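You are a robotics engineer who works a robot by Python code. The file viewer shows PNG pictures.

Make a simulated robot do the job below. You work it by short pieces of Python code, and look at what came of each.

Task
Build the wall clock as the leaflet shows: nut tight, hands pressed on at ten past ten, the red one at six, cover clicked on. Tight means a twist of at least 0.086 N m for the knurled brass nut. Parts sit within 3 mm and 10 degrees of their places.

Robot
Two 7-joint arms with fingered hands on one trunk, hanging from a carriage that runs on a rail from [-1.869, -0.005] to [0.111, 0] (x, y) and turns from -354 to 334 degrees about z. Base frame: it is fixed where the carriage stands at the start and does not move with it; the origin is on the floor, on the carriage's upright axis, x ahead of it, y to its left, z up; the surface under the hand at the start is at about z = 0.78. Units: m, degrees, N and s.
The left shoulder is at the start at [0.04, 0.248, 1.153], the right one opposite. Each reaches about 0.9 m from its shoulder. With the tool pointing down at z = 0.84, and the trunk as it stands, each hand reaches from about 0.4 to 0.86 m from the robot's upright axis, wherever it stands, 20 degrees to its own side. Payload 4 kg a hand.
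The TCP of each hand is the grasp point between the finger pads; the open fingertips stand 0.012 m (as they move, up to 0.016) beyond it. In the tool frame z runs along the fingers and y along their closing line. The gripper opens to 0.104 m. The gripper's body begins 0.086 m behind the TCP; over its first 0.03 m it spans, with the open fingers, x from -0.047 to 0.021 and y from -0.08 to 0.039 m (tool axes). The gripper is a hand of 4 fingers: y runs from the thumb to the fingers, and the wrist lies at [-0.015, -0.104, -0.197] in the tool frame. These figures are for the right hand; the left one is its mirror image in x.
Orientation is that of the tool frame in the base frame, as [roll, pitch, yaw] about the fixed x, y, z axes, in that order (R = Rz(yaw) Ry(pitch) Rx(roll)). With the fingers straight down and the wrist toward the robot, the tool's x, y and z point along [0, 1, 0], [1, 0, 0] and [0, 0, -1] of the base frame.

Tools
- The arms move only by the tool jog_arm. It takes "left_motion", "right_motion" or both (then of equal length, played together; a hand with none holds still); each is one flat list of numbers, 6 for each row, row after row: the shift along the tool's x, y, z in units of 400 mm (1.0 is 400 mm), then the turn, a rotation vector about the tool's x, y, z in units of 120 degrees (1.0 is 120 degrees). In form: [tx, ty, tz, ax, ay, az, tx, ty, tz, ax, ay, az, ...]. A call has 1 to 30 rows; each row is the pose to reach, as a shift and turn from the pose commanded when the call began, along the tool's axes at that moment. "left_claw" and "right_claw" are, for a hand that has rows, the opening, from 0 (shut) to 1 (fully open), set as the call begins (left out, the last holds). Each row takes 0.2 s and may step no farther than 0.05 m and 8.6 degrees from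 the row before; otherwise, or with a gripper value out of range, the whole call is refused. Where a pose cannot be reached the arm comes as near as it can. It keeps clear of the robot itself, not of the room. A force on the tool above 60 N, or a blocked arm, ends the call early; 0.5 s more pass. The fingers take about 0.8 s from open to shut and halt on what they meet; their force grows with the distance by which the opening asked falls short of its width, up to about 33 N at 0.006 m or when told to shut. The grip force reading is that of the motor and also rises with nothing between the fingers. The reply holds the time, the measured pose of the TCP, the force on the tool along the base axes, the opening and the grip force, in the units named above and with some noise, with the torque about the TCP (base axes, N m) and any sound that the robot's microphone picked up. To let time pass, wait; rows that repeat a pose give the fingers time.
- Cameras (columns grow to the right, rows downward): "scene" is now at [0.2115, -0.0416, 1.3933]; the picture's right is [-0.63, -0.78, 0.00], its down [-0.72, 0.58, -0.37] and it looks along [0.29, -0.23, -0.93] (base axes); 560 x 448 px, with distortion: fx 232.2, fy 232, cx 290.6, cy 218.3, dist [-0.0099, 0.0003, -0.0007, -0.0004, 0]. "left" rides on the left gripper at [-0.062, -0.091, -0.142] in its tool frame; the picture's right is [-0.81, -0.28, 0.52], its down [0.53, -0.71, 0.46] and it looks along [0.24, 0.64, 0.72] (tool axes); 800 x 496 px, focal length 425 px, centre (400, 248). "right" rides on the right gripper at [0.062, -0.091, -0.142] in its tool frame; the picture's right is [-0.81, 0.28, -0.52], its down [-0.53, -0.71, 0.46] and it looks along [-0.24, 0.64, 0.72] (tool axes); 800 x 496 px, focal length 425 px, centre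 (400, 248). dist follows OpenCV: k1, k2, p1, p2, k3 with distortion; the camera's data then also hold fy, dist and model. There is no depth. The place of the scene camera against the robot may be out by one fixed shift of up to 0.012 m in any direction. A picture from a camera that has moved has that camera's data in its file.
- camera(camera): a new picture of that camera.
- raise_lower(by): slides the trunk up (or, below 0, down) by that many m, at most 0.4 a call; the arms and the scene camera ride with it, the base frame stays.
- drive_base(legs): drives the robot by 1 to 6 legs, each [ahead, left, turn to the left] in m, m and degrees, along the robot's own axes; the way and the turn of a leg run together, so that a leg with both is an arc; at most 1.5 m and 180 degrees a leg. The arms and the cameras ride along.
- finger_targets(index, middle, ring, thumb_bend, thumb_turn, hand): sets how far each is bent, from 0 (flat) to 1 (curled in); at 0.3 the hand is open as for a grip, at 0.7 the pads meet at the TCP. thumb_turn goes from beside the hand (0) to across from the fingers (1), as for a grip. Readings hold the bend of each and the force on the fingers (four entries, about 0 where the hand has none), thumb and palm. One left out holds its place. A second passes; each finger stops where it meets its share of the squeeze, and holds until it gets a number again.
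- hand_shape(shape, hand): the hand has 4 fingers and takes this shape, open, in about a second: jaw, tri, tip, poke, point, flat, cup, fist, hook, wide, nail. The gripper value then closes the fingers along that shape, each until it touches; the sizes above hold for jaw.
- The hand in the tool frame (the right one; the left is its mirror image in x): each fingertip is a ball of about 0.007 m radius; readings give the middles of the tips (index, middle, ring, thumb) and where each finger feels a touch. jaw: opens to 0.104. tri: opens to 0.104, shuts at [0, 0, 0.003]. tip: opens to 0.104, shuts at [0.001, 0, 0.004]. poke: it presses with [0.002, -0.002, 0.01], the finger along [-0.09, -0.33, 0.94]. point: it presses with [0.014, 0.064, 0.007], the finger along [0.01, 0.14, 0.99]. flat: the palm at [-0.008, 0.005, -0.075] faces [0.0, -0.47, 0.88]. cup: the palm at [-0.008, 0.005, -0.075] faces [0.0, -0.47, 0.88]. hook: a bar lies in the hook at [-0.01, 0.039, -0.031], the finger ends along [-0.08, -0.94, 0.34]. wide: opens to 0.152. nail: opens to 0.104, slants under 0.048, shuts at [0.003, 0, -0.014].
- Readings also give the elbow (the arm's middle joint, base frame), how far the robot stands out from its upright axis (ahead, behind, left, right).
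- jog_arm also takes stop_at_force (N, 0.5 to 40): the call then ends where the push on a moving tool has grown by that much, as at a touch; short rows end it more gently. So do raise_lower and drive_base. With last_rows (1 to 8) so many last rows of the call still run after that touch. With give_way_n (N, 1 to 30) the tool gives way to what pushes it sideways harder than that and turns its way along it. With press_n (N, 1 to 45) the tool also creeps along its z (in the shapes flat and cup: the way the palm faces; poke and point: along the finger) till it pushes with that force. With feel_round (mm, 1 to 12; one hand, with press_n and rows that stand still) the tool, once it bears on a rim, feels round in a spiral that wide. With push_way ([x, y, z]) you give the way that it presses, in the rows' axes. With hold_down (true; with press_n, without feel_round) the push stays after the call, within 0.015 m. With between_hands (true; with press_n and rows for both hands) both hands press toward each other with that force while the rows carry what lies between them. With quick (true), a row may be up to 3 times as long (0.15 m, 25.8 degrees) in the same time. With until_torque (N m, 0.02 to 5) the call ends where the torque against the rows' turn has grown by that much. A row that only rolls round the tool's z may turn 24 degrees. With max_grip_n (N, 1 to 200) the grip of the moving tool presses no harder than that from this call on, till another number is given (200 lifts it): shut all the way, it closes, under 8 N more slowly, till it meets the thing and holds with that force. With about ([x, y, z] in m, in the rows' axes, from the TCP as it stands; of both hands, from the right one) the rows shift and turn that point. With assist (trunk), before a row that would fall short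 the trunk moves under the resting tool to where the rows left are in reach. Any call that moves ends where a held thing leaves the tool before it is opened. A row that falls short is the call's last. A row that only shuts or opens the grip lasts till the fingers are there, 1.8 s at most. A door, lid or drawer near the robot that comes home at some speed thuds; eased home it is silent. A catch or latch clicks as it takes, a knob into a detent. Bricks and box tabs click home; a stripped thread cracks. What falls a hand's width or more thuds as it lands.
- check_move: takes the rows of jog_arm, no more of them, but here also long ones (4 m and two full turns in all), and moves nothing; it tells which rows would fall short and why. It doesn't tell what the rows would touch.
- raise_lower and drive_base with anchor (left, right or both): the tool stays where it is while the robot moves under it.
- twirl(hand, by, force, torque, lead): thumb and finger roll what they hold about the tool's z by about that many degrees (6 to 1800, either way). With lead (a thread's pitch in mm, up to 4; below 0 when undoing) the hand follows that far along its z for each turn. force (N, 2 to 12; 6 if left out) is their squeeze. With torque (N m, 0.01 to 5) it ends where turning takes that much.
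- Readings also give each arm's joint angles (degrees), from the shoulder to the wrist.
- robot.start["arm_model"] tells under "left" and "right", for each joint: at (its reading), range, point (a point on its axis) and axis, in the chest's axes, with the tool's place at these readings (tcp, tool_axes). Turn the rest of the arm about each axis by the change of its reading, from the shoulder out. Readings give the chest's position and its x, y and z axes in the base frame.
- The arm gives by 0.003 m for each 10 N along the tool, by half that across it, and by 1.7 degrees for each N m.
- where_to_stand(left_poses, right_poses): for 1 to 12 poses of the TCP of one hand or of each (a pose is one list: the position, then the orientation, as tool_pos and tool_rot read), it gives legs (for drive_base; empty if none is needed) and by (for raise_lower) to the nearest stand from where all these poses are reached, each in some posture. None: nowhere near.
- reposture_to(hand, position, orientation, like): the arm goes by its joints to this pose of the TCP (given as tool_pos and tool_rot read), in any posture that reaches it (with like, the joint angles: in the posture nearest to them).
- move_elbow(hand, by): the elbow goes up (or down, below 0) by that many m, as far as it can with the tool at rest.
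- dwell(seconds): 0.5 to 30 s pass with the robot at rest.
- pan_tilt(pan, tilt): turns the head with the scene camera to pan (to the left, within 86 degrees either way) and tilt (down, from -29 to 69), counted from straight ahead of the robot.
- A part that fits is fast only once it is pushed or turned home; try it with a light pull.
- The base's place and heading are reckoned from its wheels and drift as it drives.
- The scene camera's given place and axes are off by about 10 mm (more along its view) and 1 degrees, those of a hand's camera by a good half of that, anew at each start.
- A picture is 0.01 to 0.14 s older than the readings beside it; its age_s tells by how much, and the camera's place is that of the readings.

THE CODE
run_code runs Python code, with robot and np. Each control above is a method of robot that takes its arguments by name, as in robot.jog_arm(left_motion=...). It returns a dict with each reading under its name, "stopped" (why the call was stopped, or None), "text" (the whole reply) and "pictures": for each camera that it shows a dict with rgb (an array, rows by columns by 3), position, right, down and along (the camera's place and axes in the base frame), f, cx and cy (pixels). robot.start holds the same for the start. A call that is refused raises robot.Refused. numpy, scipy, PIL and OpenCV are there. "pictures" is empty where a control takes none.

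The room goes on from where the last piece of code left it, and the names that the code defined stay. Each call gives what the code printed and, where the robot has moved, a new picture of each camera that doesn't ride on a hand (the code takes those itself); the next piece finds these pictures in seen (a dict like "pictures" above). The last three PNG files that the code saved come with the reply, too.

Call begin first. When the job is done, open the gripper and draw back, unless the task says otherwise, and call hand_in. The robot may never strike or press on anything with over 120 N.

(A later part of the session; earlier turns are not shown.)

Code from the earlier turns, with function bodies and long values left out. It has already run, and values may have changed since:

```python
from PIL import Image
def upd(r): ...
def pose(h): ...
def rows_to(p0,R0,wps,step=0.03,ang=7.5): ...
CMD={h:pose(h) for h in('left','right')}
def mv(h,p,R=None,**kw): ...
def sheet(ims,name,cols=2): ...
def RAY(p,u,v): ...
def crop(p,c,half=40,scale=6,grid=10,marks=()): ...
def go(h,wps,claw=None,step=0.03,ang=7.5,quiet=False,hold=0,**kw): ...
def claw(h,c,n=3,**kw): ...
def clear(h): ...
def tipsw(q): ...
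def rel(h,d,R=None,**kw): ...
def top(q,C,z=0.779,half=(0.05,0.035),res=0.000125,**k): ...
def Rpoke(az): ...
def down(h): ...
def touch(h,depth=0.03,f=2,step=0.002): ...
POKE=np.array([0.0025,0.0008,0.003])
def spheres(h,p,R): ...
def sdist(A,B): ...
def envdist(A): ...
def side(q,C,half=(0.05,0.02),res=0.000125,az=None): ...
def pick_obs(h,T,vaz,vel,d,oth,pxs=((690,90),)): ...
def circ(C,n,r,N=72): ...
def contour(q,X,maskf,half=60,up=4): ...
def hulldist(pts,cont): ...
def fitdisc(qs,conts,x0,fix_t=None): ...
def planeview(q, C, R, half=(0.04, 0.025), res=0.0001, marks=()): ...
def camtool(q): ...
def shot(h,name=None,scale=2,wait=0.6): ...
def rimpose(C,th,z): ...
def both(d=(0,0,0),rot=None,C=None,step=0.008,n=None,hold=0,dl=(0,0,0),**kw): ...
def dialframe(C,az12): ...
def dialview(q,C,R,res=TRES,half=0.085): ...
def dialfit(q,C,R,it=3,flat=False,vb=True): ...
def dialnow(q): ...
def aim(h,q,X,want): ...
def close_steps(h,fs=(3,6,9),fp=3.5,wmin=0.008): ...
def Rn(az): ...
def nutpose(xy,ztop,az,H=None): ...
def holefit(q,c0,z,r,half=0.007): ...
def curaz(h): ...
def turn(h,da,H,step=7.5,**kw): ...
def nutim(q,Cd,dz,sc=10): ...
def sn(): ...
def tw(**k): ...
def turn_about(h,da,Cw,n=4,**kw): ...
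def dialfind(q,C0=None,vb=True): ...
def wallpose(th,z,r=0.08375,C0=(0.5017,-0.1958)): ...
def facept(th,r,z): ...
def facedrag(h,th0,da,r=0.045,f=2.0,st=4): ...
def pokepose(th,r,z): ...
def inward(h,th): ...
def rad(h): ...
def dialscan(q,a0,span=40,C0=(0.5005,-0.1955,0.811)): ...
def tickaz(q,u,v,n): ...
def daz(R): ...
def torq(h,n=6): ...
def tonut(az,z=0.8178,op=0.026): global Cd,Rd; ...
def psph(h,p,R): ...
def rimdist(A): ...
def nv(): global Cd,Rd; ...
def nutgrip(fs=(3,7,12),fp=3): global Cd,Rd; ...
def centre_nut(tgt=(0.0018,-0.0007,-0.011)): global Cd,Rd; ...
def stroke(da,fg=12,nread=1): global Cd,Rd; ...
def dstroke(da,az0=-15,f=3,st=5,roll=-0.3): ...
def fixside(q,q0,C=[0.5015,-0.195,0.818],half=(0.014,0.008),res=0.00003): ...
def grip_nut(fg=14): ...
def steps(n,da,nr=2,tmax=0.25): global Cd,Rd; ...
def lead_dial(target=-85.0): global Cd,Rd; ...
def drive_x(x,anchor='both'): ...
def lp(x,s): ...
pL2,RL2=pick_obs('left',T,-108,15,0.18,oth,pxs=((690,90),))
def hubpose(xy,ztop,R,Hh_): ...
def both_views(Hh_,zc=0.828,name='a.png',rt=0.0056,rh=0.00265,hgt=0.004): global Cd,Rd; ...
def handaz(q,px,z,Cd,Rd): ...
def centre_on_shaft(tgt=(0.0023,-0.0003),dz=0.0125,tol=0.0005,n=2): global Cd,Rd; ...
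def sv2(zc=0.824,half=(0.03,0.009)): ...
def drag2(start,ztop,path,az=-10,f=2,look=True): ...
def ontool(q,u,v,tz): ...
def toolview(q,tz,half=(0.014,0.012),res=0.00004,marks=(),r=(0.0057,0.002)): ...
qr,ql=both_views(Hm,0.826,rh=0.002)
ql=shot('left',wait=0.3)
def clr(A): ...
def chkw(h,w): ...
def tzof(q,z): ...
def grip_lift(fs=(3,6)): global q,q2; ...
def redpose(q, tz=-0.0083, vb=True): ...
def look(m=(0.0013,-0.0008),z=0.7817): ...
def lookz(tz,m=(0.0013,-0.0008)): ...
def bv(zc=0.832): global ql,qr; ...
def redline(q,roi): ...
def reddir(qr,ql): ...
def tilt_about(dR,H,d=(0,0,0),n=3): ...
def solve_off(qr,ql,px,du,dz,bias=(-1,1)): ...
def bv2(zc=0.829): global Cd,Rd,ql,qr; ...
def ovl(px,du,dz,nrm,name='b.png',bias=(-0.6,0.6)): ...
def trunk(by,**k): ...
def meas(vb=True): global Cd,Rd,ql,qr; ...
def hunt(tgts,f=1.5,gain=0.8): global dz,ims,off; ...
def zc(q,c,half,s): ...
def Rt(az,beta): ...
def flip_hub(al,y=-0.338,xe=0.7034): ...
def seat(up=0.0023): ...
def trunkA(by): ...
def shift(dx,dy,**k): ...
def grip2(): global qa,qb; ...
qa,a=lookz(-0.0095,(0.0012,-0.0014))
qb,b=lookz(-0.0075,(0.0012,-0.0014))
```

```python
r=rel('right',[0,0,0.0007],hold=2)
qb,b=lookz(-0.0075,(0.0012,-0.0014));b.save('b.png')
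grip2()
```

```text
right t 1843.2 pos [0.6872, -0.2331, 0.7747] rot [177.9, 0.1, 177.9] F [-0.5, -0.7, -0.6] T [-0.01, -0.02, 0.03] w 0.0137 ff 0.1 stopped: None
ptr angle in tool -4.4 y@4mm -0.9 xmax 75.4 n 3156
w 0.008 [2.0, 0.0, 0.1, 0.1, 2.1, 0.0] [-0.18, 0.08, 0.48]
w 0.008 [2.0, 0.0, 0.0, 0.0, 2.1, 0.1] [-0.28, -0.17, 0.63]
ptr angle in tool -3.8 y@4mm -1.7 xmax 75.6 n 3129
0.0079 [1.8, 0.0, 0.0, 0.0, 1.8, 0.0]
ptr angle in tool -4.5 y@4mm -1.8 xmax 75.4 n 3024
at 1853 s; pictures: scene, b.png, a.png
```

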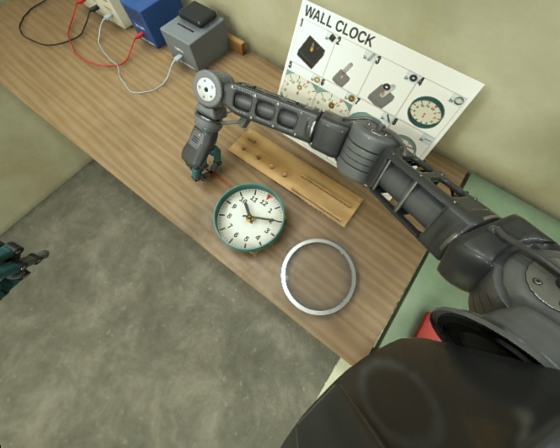

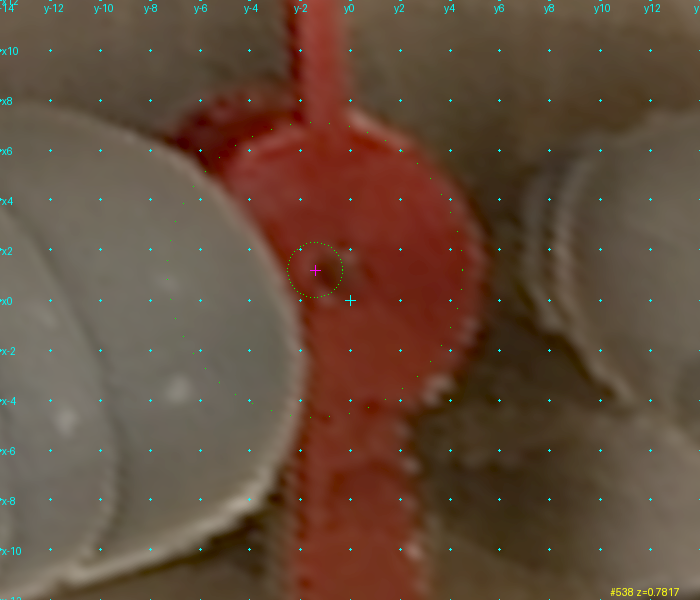

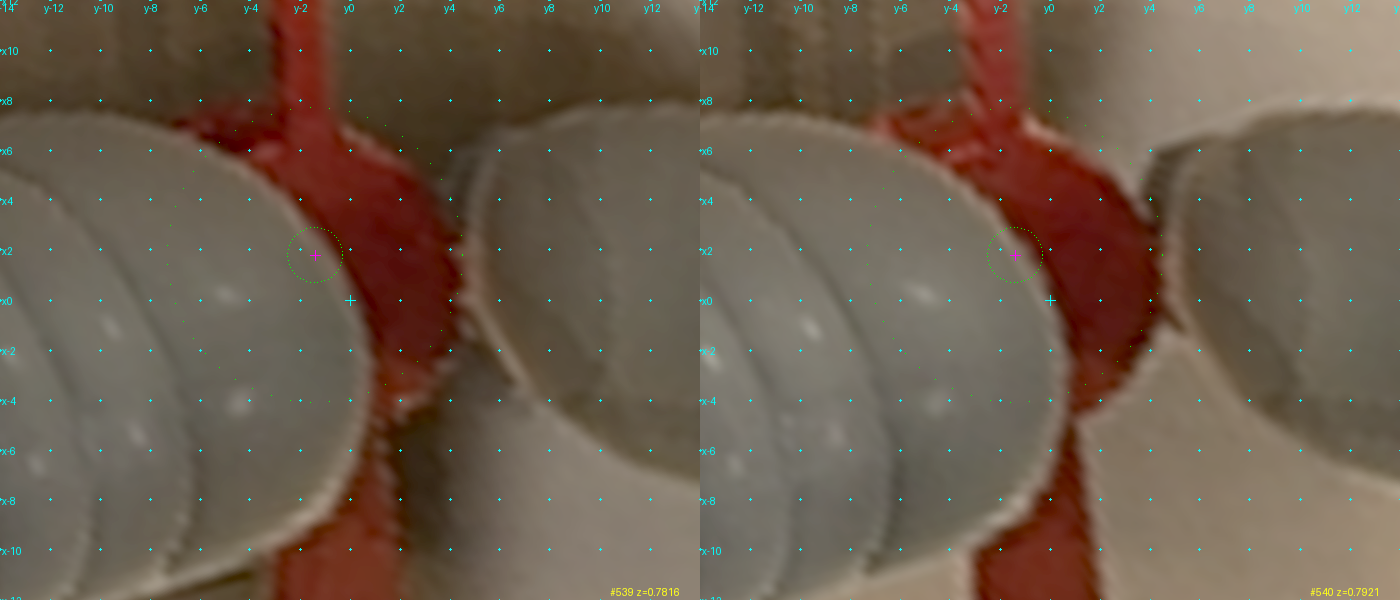

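```python
r=claw('right',0.0,8,max_grip_n=8);print('w',r['right_grip_width'],r['right_finger forces'],r['right_finger_force'],r['right_bend'])
qb,b=lookz(-0.007,(0.0018,-0.0014));b.save('a.png')
print(r['text'])
```

```text
w 0.0062 [3.1, 0.0, 0.1, 0.0, 3.2, 0.0] 3.4 [0.74, 0.97, 0.99, 0.5, 1.0]
ptr angle in tool -6.0 y@4mm -1.8 xmax 75.2 n 2819
t: 1854.5
left_tool_pos: [0.6824, 0.0975, 0.9713]
left_tool_rot: [136.5, -18.8, 2.4]
left_contact_force: [-0.5, 0.1, -0.5]
left_mean force: [0.03, 0.05, -0.09]
left_ft_torque: [-0.02, 0.02, -0.01]
left_grip_width: 0.0003
left_finger_force: 0.0
left_shape: poke
left_bend: [0.71, 0.93, 0.95, 1.0, 1.0]
left_finger forces: [0.0, 0.0, 0.0, 0.0, 0.1, 0.0]
left_fingertips: [[-0.0011, 0.0007, 0.0029], [0.0086, -0.0038, -0.0468], [0.0244, -0.0074, -0.0553], [-0.0052, -0.0025, -0.0415]]
left_joint angles: [109.4, 75.4, -119.1, 103.1, 0.9, 44.1, 64.2]
left_elbow: [0.381, 0.5055, 1.1077]
right_tool_pos: [0.6867, -0.2336, 0.7852]
right_tool_rot: [177.9, 0.1, 177.9]
right_contact_force: [-0.4, -0.1, 0.4]
right_mean force: [-0.1, 0.2, 0.0]
right_ft_torque: [-0.01, 0.0, 0.0]
right_grip_width: 0.0062
right_finger_force: 3.4
right_shape: nail
right_bend: [0.74, 0.97, 0.99, 0.5, 1.0]
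right_finger forces: [3.1, 0.0, 0.1, 0.0, 3.2, 0.0]
right_fingertips: [[0.003, 0.0099, -0.0129], [-0.0094, -0.0038, -0.0535], [-0.0256, -0.006, -0.0609], [0.0021, -0.0122, -0.016]]
right_touch: [[0.0017, 0.0052, -0.0082], -, -, [0.0015, -0.0076, -0.0081]]
right_joint angles: [66.1, 20.6, -60.2, 55.2, 97.6, -82.2, -75.4]
right_elbow: [0.3509, -0.4048, 0.9726]
right joints allow a turn about the tool's z of: [220.0, -30.0]
trunk travel left (down, up): [-0.209, 0.554]
robot x, y, heading: [0.1053, 0.0005, -13.5]
stands out: [0.71, 0.094, 0.626, 0.419]
chest position: [0.1044, 0.0005, 1.0878]
chest axes: [[0.9718, -0.2358, 0.0], [0.2358, 0.9718, 0.0], [0.0, 0.0, 1.0]]
head pan, tilt: [-39.0, 68.5]
at 1855 s; pictures: scene, a.png
```

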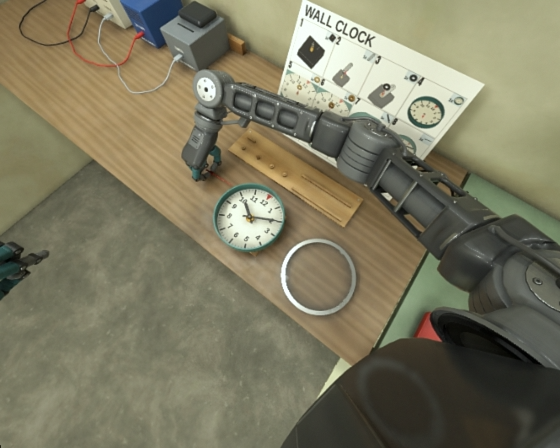

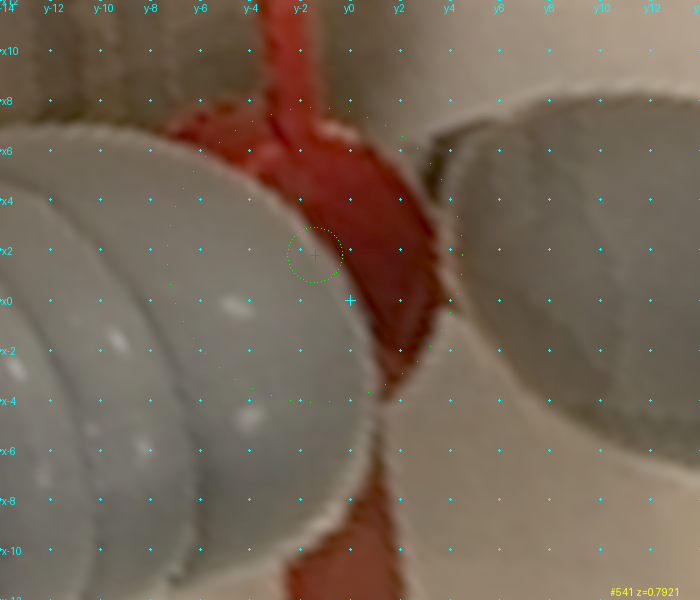

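```python
HP=np.array([0.0015,-0.0015,-0.0055])
p,R=CMD['right']
mv('right',np.array([0.71,-0.27,0.83])-R@HP,R,step=0.006,quiet=True)
trunkA(0.05)
p,R=CMD['right'];C0=p+R@HP;C1=flip_hub(55)+[0.012,0,0.006];AZ=88
w=[]
for k in range(1,15):
    s=k/14;Rk=Rt(AZ,55*s);Ck=C0+(C1-C0)*s+[0,0,0.012*np.sin(np.pi*s)];w.append((Ck-Rk@HP,Rk))
r=go('right',w,step=0.01,ang=5);clear('right');print(r['right_finger forces'],r.get('right_touch'))
oth=[spheres('right',flip_hub(a)-Rt(AZ,55)@HP,Rt(AZ,55)) for a in (50,70,90,120,140)]
pF,RF=pick_obs('left',[0.705,-0.338,0.82],-90,8,0.27,oth,pxs=((600,130),(690,120)))
p0,R0=CMD['left'];wp=[(pF+[0,0.08,0.05],RF),(pF,RF)]
rows=rows_to(p0,R0,wp,0.02,7);cl=min(min(sdist(spheres('left',a,b),o) for o in oth) for a,b in rows);print(cl,min(envdist(spheres('left',a,b)) for a,b in rows))
go('left',wp,step=0.025)
def fv(name='a.png'):
    global ql,qr
    ql=shot('left',wait=0.3);qr=shot('right',wait=0)
    a=side(ql,np.array([0.705,-0.338,0.82]),(0.075,0.05),0.00018,az=-90)
    sheet([a,Image.fromarray(qr['rgb'])],name,2);return a
fv();Image.fromarray(ql['rgb']).save('b.png')
```

```text
None [0.1056, 0.0004, 1.135]
right t 1858.9 pos [0.7118, -0.2683, 0.8224] rot [178.0, 0.2, 178.0] F [-0.5, -0.1, -0.7] T [0.01, 0.01, 0.01] w 0.0053 ff 3.0 stopped: None
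right t 1862.2 pos [0.766, -0.3366, 0.8489] rot [177.2, 54.9, 175.7] F [0.0, -0.4, 0.0] T [-0.05, -0.01, 0.0] w 0.0051 ff 3.2 stopped: None
right q [47.2, 35.9, -45.3, 73.1, 98.2, -43.4, -117.1] elbow [ 0.257 -0.47   0.967] leaflet dist 0.112 min z 0.967
[3.0, 0.1, 0.0, 0.0, 2.9, 0.0] [[0.001, 0.0045, -0.0068], None, None, [0.0018, -0.008, -0.0069]]
env 0.062 oth 0.087 [ 0.822 -0.206  0.875] [126. -20.  21.] cam [ 0.705 -0.071  0.858] [ 57.  16. -65.  53. -14.  26.  48.] 0.0
0.08687735251552302 0.06152909861293223
left t 1865.8 pos [0.8217, -0.2066, 0.8754] rot [125.5, -20.0, 20.9] F [-0.8, 0.0, -0.1] T [-0.02, -0.03, 0.0] w 0.0003 ff 0.1 stopped: None
at 1866 s; pictures: scene, a.png, b.png
```

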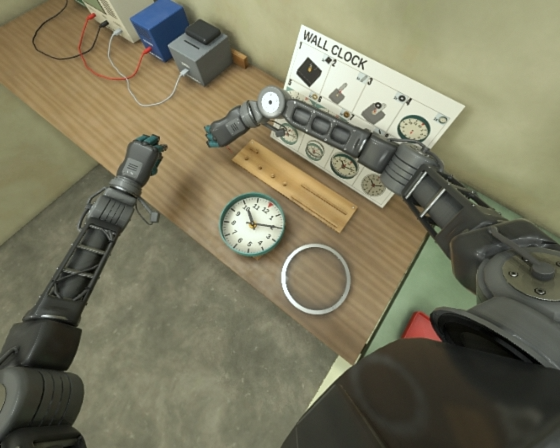

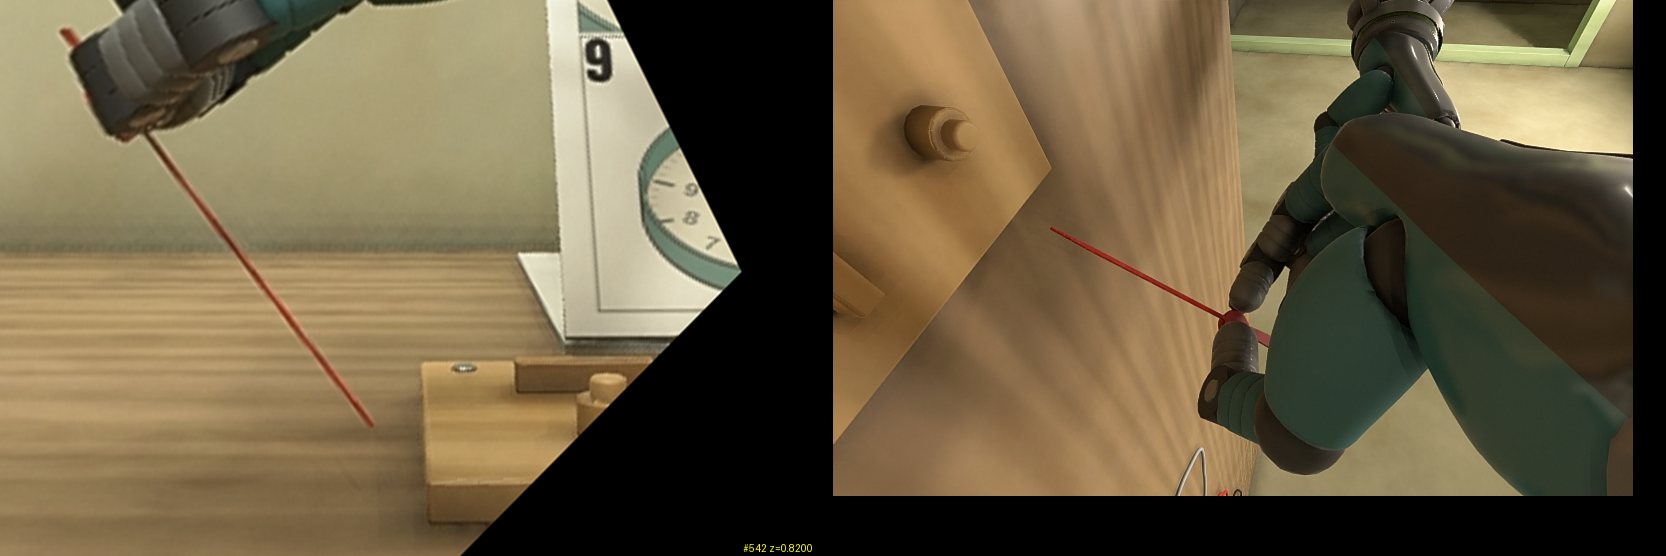

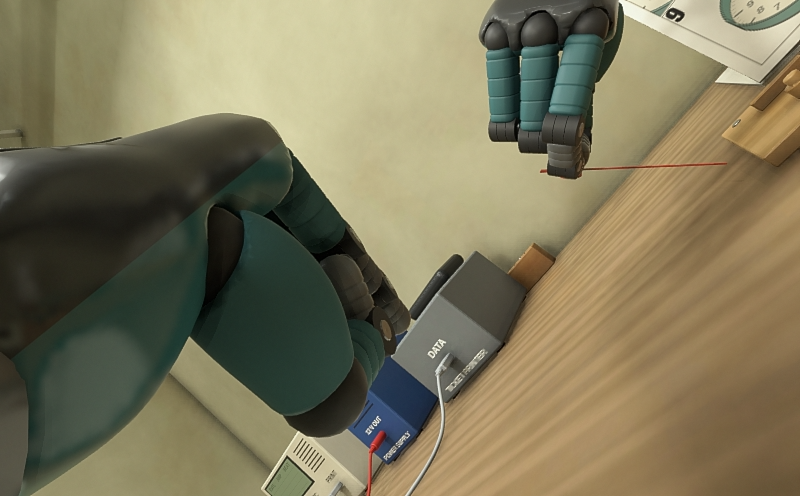

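```python
sheet([crop(ql,(726,163),(20,15),12),crop(qr,(218,228),(20,15),12),crop(ql,(775,160),(25,15),12),crop(qr,(217,167),(20,15),12)],'a.png',2)
def tri2(a,pa,b,pb):
    c1,d1=RAY(a,*pa);c2,d2=RAY(b,*pb);t=np.linalg.lstsq(np.c_[d1,-d2],c2-c1,rcond=None)[0];X1,X2=c1+t[0]*d1,c2+t[1]*d2;return (X1+X2)/2,np.linalg.norm(X1-X2)
T,e=tri2(ql,(726.5,163.5),qr,(217.5,228));p,R=pose('right');C=p+R@HP;print(T,e,C,T-C,np.linalg.norm(T-C))
print('corner',tri2(ql,(762,159),qr,(217.5,167)))
```

```text
[ 0.7127 -0.3418  0.7921] 0.0011979241093076703 [ 0.7602 -0.3387  0.8496] [-0.0475 -0.0031 -0.0575] 0.07463973697081566
corner (array([ 0.7026, -0.3241,  0.7866]), np.float64(0.0021107832860250615))
at 1866 s; pictures: a.png
```

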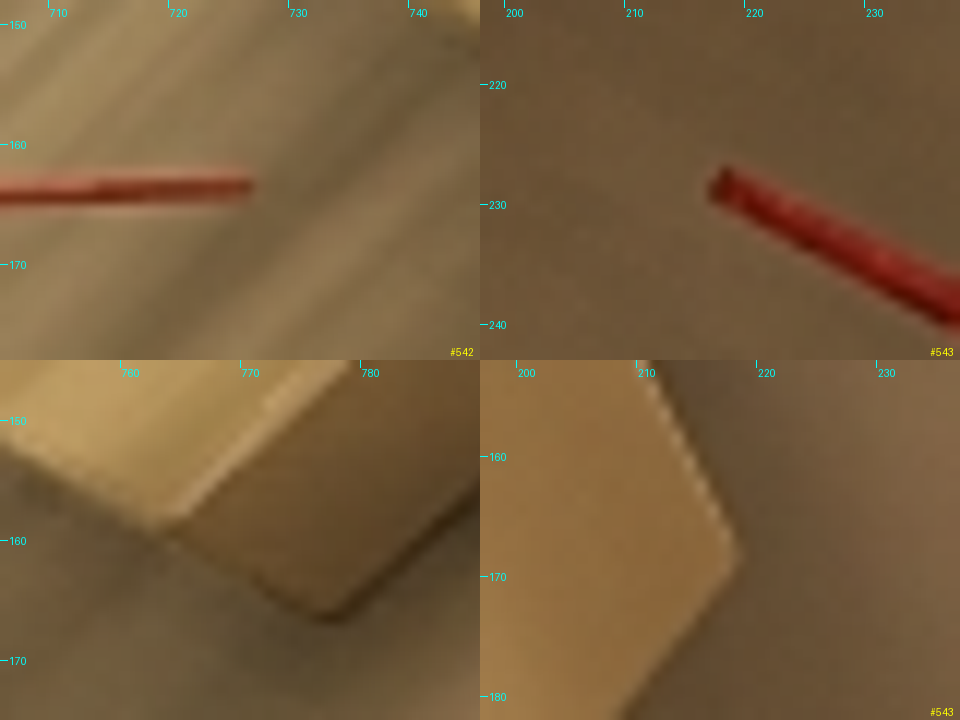

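```python
RT=Rt(AZ,55)
def fh(al,y=-0.338,xe=0.7028):
    a=np.radians(al)
    if al<=90: return np.array([xe,y,0.7817])+0.075*np.array([np.cos(a),0,np.sin(a)])
    return np.array([xe,y,0.786])+0.0707*np.array([np.cos(a),0,np.sin(a)])
def arc(a0,a1,d=2.5):
    n=int(round(abs(a1-a0)/d));r=go('right',[(fh(a0+(a1-a0)*k/n)-RT@HP,RT) for k in range(1,n+1)],hold=1);print(r['right_finger forces'],r.get('right_touch'));return r
mv('right',fh(50.7)+[0.004,0,0]-RT@HP,RT,step=0.003,quiet=True,hold=1)
a=fv()
arc(50,80)
b=fv('b.png');sheet([a,b],'a.png',2)
```

```text
right t 1870.7 pos [0.7213, -0.3372, 0.8551] rot [177.0, 54.8, 175.5] F [-0.1, -0.1, -0.7] T [-0.01, 0.0, 0.0] w 0.0053 ff 3.7 stopped: None
[2.3, 0.0, 0.1, 0.0, 2.7, 0.0] [[0.0035, 0.0049, -0.007], None, None, [0.0019, -0.0081, -0.0082]]
at 1872 s; pictures: scene, b.png, a.png
```

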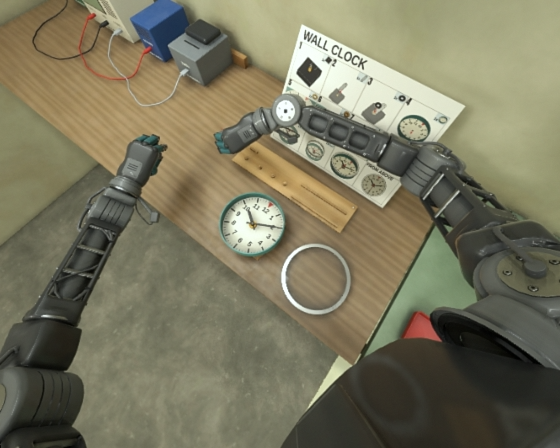

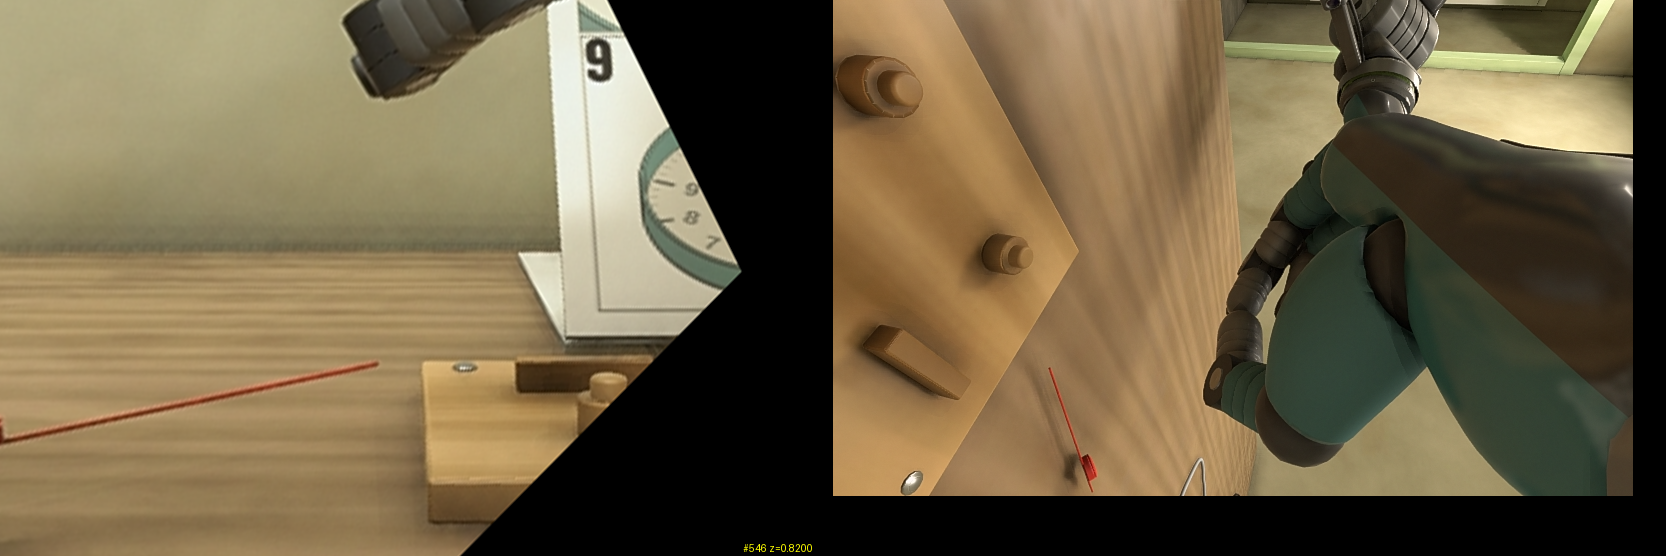

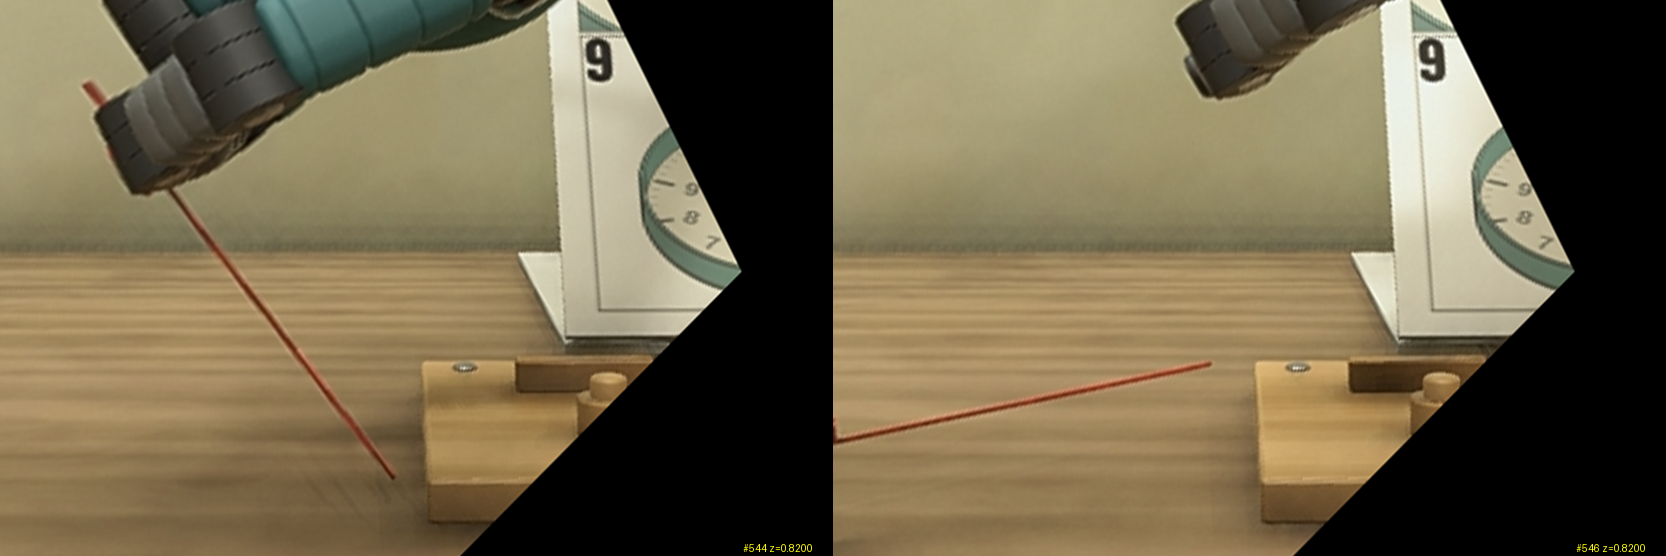

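```python
r=upd(robot.dwell(seconds=1))
r=claw('right',0.13,2)
ql=shot('left',wait=0);qr=shot('right',wait=0)
sheet([Image.fromarray(ql['rgb']),Image.fromarray(qr['rgb'])],'a.png',2)
top(ql,[0.78,-0.35],0.779,(0.09,0.09),0.00025).save('b.png')
```

```text
at 1874 s; pictures: scene, a.png, b.png
```

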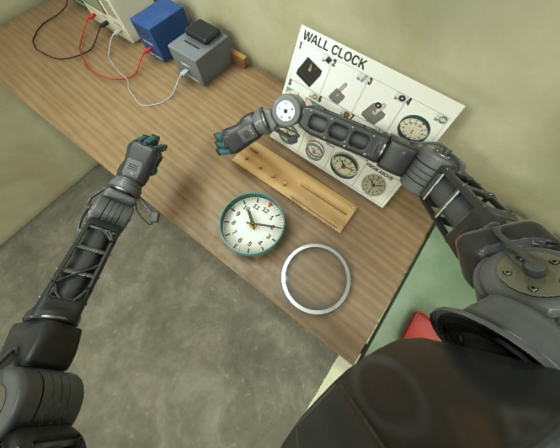

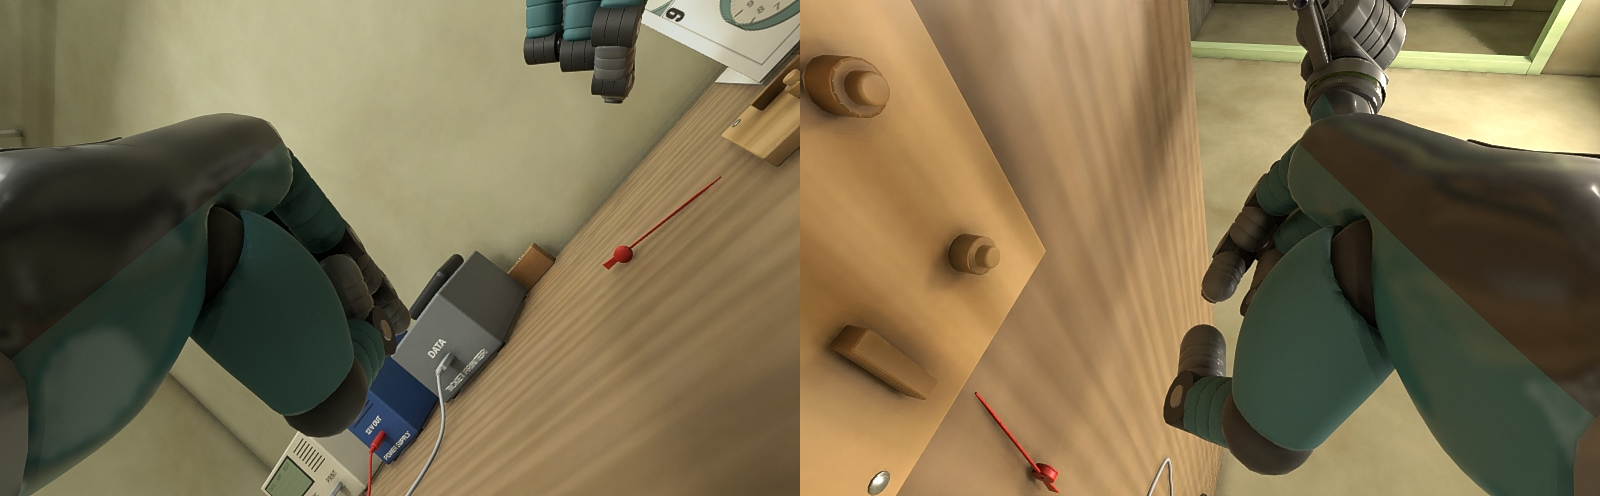

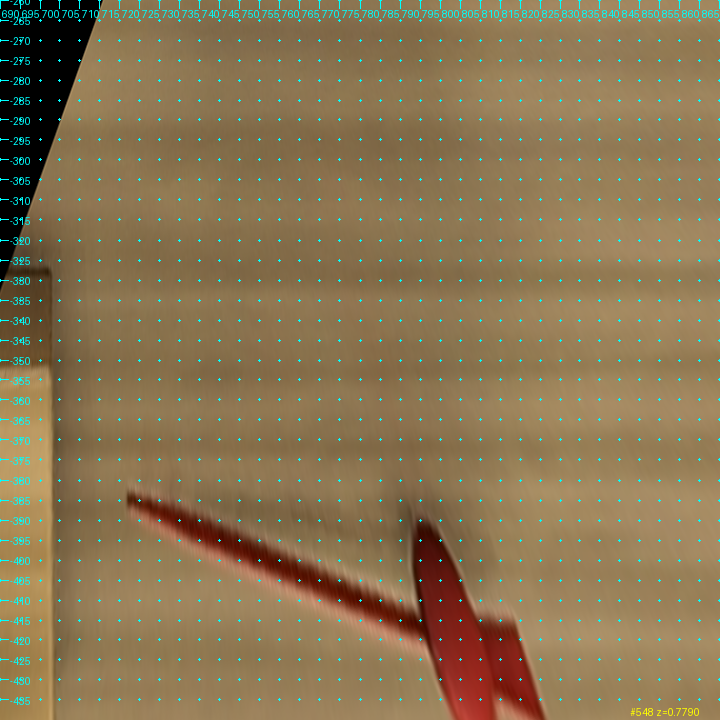

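```python
sheet([crop(ql,(622,255),(28,22),14),crop(qr,(245,474),(28,22),14)],'a.png',2)
print(tri2(ql,(721,177),qr,(176,393)))
print(tri2(ql,(623,254),qr,(247,473)))
```

```text
(array([ 0.7213, -0.3805,  0.7796]), np.float64(0.0009234202540324896))
(array([ 0.7949, -0.3898,  0.7859]), np.float64(0.0004383888185634254))
at 1874 s; pictures: a.png
```

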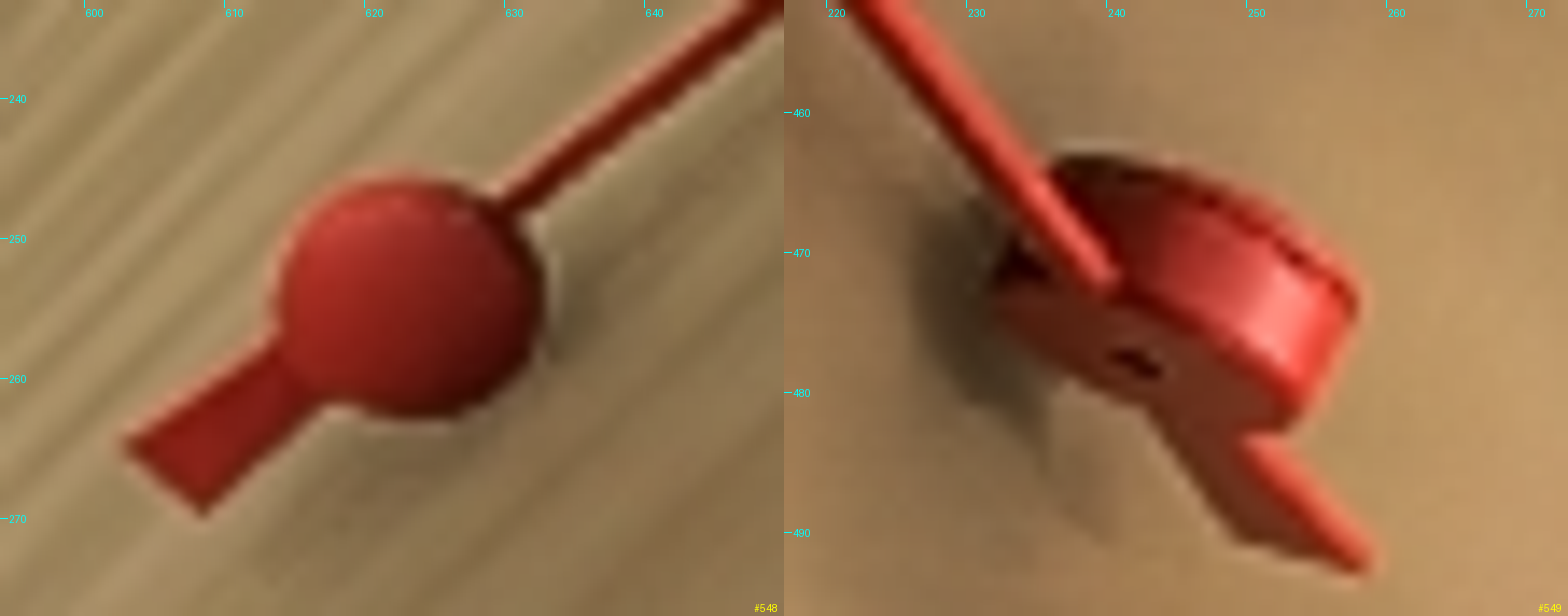

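```python
Hs=np.array([0.795,-0.390,0.7836])
r=upd(robot.hand_shape(shape='poke',hand='right'));CMD['right']=pose('right')
RP=Rpoke(-10);s=np.array([0.795,-0.374,0.7895])
w=[(np.array([0.72,-0.335,0.875]),Rt(60,30)),(np.array([0.735,-0.34,0.875]),Rpoke(20)),(np.array([0.76,-0.36,0.86]),RP),(s+[0,0,0.025]-RP@POKE,RP)]
chkw('right',w+[(s-RP@POKE,RP)])
p0,R0=CMD['right'];Lp=spheres('left',*pose('left'));rows=rows_to(p0,R0,w,0.02,7);print(min(sdist(spheres('right',a,b),Lp) for a,b in rows))
r=go('right',w[:3],step=0.015);clear('right')
trunkA(-0.04)
r=go('right',w[3:],step=0.015,hold=1);clear('right')
qr=shot('right',wait=0.3);ql=shot('left',wait=0)
sheet([Image.fromarray(ql['rgb']),Image.fromarray(qr['rgb'])],'a.png',2);print(tipsw(qr)[0])
```

```text
every row is in reach
right fingertips at the last pose, as now bent (base frame): [[0.801, -0.375, 0.789], [0.776, -0.381, 0.833], [0.767, -0.396, 0.837], [0.784, -0.363, 0.829]]
0.06610865297475212
right t 1879.4 pos [0.7603, -0.3597, 0.8614] rot [161.9, -0.1, 79.6] F [1.0, -0.1, 0.4] T [0.01, 0.06, 0.02] w 0.0 ff 0.0 stopped: None
right q [46.2, 31.2, -43.9, 86.2, 20.4, -56.8, 37.6] elbow [ 0.269 -0.448  0.955] leaflet dist 0.122 min z 0.955
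None [0.1054, 0.0007, 1.0979]
right t 1880.8 pos [0.76, -0.3596, 0.8617] rot [161.9, 0.0, 79.9] F [0.1, 0.3, -0.3] T [0.02, 0.04, 0.0] w 0.0 ff 0.0 stopped: None
right t 1882.0 pos [0.7939, -0.3757, 0.8149] rot [162.0, 0.0, 79.7] F [0.0, 0.7, 0.4] T [0.01, -0.01, 0.0] w 0.0 ff 0.0 stopped: None
right q [50.2, 27.7, -44.4, 75.5, 22.7, -52.1, 33.1] elbow [ 0.29  -0.435  0.925] leaflet dist 0.115 min z 0.925
[ 0.7942 -0.3762  0.813 ]
at 1883 s; pictures: scene, a.png
```

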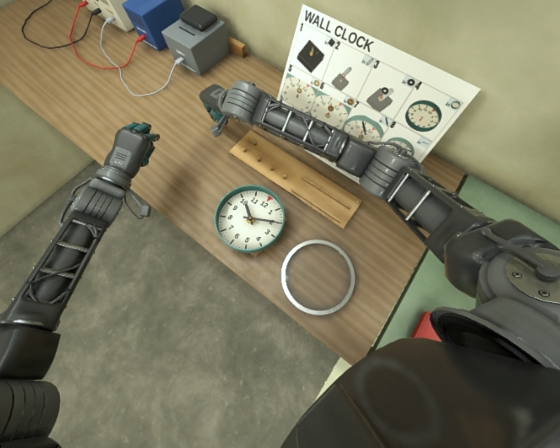

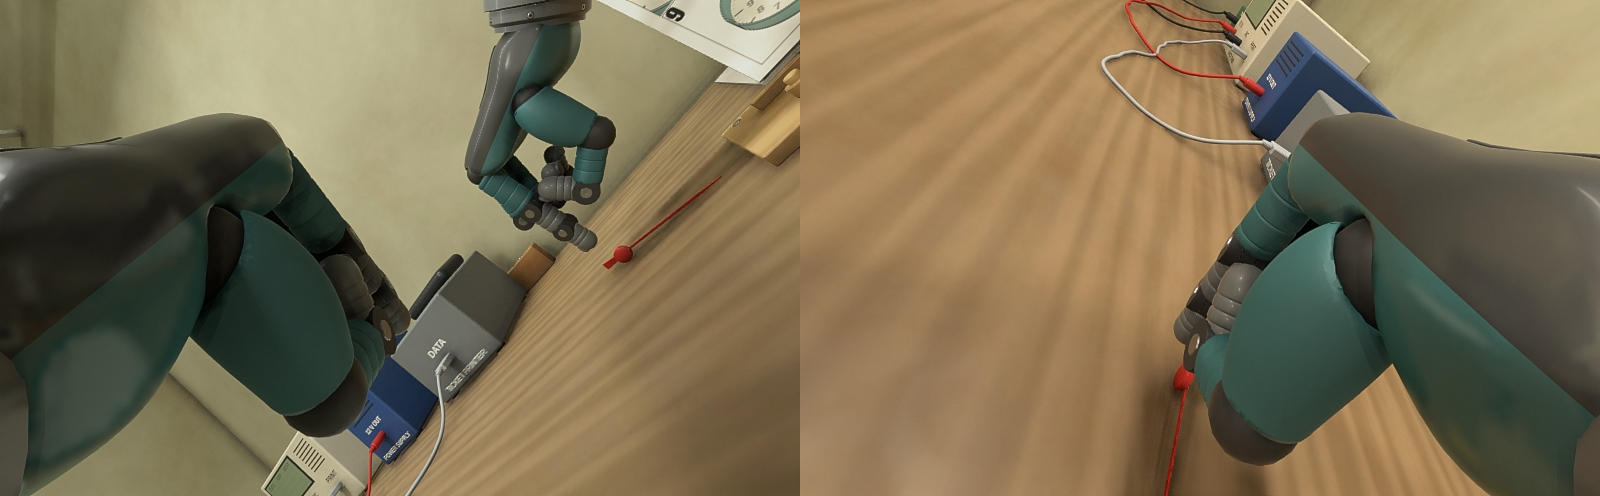

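```python
print(tri2(ql,(623,254.5),qr,(382,380)))
s=np.array([0.795,-0.372,0.790])
r=mv('right',s-RP@POKE,RP,step=0.004,hold=1)
qr=shot('right',wait=0.3);ql=shot('left',wait=0);t=tipsw(qr)[0];print(t)
sheet([side(ql,np.array([0.795,-0.38,0.79]),(0.025,0.02),0.00008),crop(qr,(385,345),(45,40),7,marks=[t,Hs])],'a.png',2)
```

```text
(array([ 0.7934, -0.3906,  0.7839]), np.float64(0.004685046931230348))
right t 1884.3 pos [0.7937, -0.3726, 0.7892] rot [162.0, 0.0, 79.7] F [0.0, 0.2, 0.4] T [-0.01, 0.01, -0.01] w 0.0 ff 0.1 stopped: None
[ 0.7943 -0.3738  0.7882]
at 1885 s; pictures: scene, a.png
```

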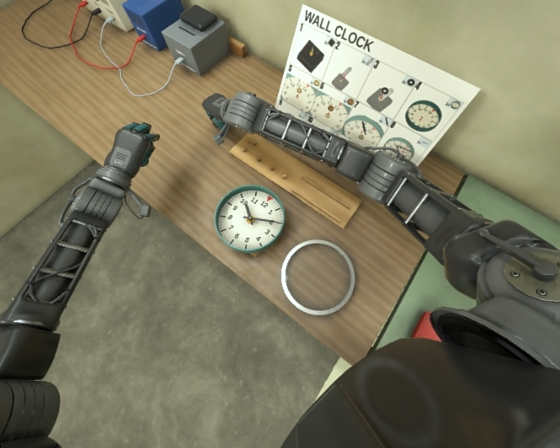

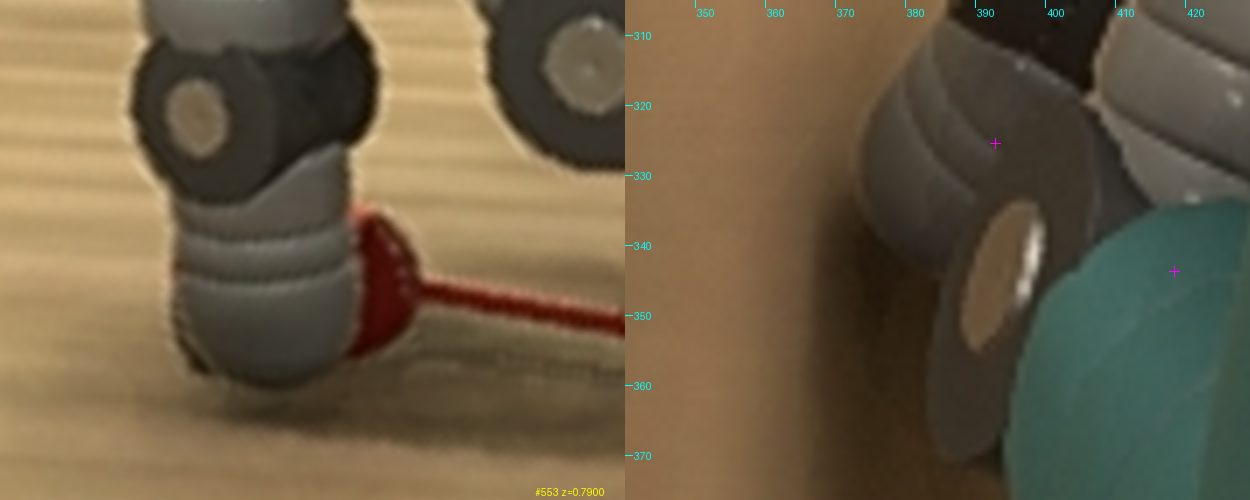

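```python
rel('right',[-0.0013,0,0.0035],step=0.002,quiet=True,hold=1)
ims=[]
def s2(): 
    q=shot('left',wait=0.2);ims.append(side(q,np.array([0.795,-0.38,0.79]),(0.025,0.016),0.00008));return q
s2()
rel('right',[0,-0.009,0],step=0.001,hold=1);s2()
rel('right',[0,-0.004,0],step=0.001,hold=1);s2()
sheet(ims,'a.png',3)
```

```text
right t 1888.2 pos [0.7922, -0.3823, 0.7955] rot [162.0, 0.0, 79.7] F [-0.6, 0.5, 0.1] T [-0.04, -0.02, -0.03] w 0.0 ff 0.0 stopped: None
right t 1889.8 pos [0.7924, -0.3866, 0.7952] rot [162.0, 0.0, 79.7] F [0.8, 0.5, -0.7] T [0.03, 0.0, -0.01] w 0.0 ff 0.0 stopped: None
at 1890 s; pictures: scene, a.png
```

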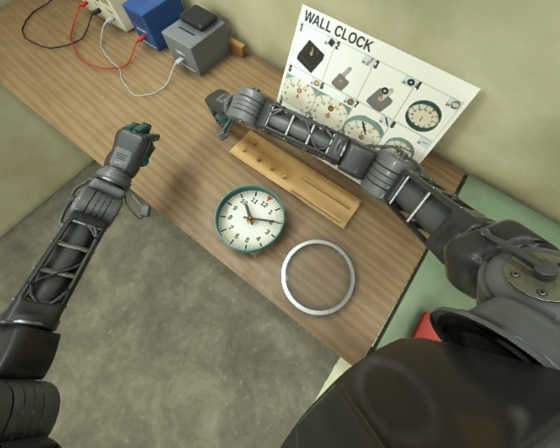

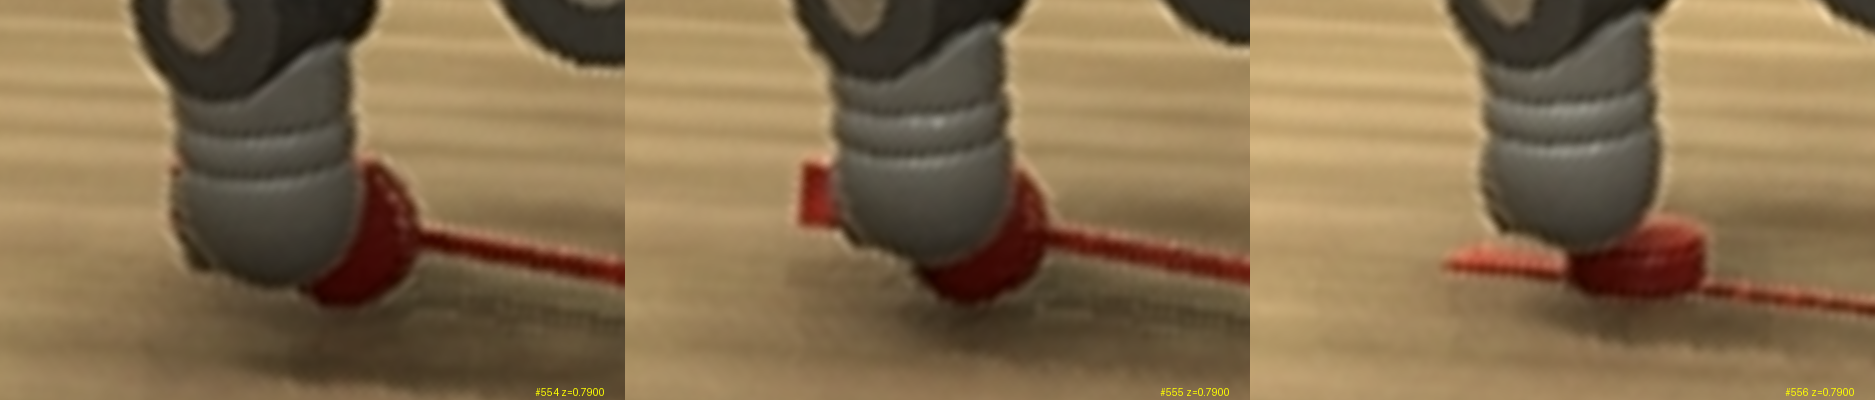

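```python
rel('right',[-0.002,0.012,0.03],step=0.005,quiet=True)
qr=shot('right',wait=0.3);ql=shot('left',wait=0)
top(qr,[0.785,-0.395],0.7829,(0.04,0.03),0.0001).save('a.png')
side(ql,np.array([0.78,-0.395,0.785]),(0.04,0.012),0.00008).save('b.png')
go('left',[(pF+[0,0.08,0.05],RF),(np.array([0.70,0.09,0.97]),RL2)],step=0.025)
```

```text
left t 1896.0 pos [0.7008, 0.0885, 0.9696] rot [136.9, -18.7, 2.2] F [-0.2, -0.2, -0.6] T [-0.02, -0.05, 0.01] w 0.0003 ff 0.1 stopped: None
at 1896 s; pictures: scene, a.png, b.png
```

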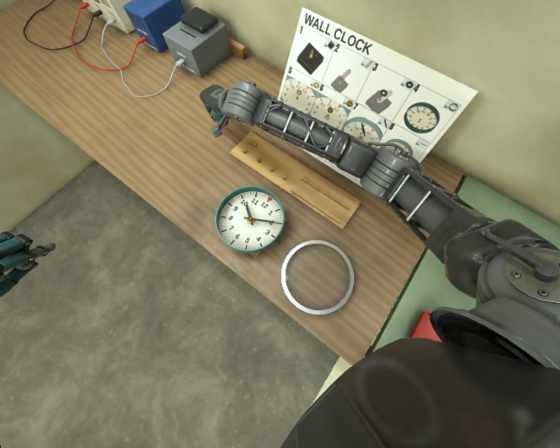

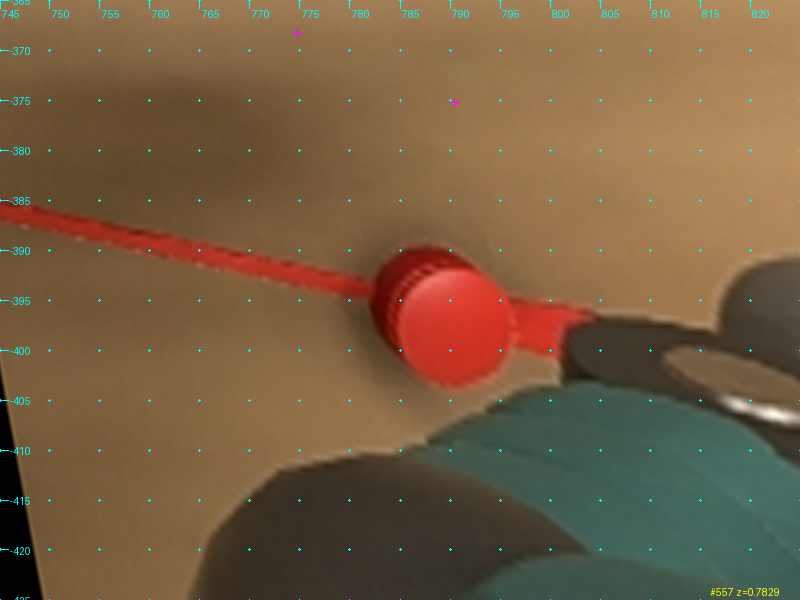

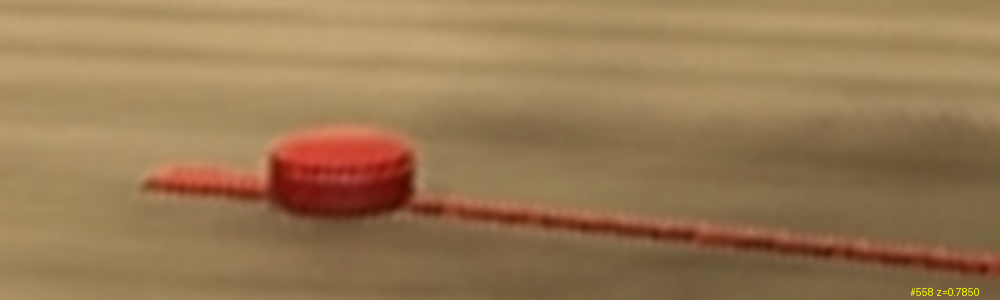

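```python
def pokeat(xy,ztop=0.7829):
    p,R=CMD['right'];q=shot('right',wait=0);t=tipsw(q)[0]
    d=np.array([xy[0],xy[1],ztop+0.007+0.006])-t
    rel('right',[d[0],d[1],0],step=0.008,quiet=True);rel('right',[0,0,d[2]],step=0.005,quiet=True,hold=1)
    q=shot('right',wait=0.2);t=tipsw(q)[0];return q,t
def dragby(d,f=2):
    r=touch('right',0.012,1.2,0.002)
    r=go('right',[CMD['right']],hold=3,press_n=f,push_way=down('right'),quiet=True)
    q=shot('right',wait=0);t=tipsw(q)[0];a=top(q,t[:2]-[0.008,0],0.7829,(0.03,0.02),0.0001)
    p,R=CMD['right']
    r=go('right',[(p+[d[0],d[1],0],R)],step=0.004,press_n=f,push_way=down('right'))
    q=shot('right',wait=0);t=tipsw(q)[0];b=top(q,t[:2]-[0.008,0],0.7829,(0.03,0.02),0.0001)
    rel('right',[0,0,0.012],step=0.003,quiet=True,hold=1)
    q=shot('right',wait=0.2);t=tipsw(q)[0];c=top(q,t[:2]-[0.008,0],0.7829,(0.03,0.02),0.0001)
    sheet([a,b,c],'a.png',3)
q,t=pokeat((0.7905,-0.399));print(t)
dragby((-0.002,0.06))
```

```text
[ 0.7924 -0.3991  0.7961]
  !! ["stopped in row 5 (right hand): the force on the tool changed by as much as was asked; the commanded pose now lies on the row's line, as far along as the tool got"]
right t 1901.0 pos [0.7906, -0.3994, 0.7937] rot [161.9, -0.1, 79.8] F [-0.6, 0.2, 0.3] T [0.01, -0.02, -0.03] w 0.0 ff 0.1 stopped: True
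right t 1905.7 pos [0.7879, -0.3385, 0.7932] rot [161.9, -0.1, 79.9] F [0.1, -0.6, 3.0] T [0.0, -0.01, 0.01] w 0.0 ff 0.1 stopped: None
at 1907 s; pictures: scene, a.png
```

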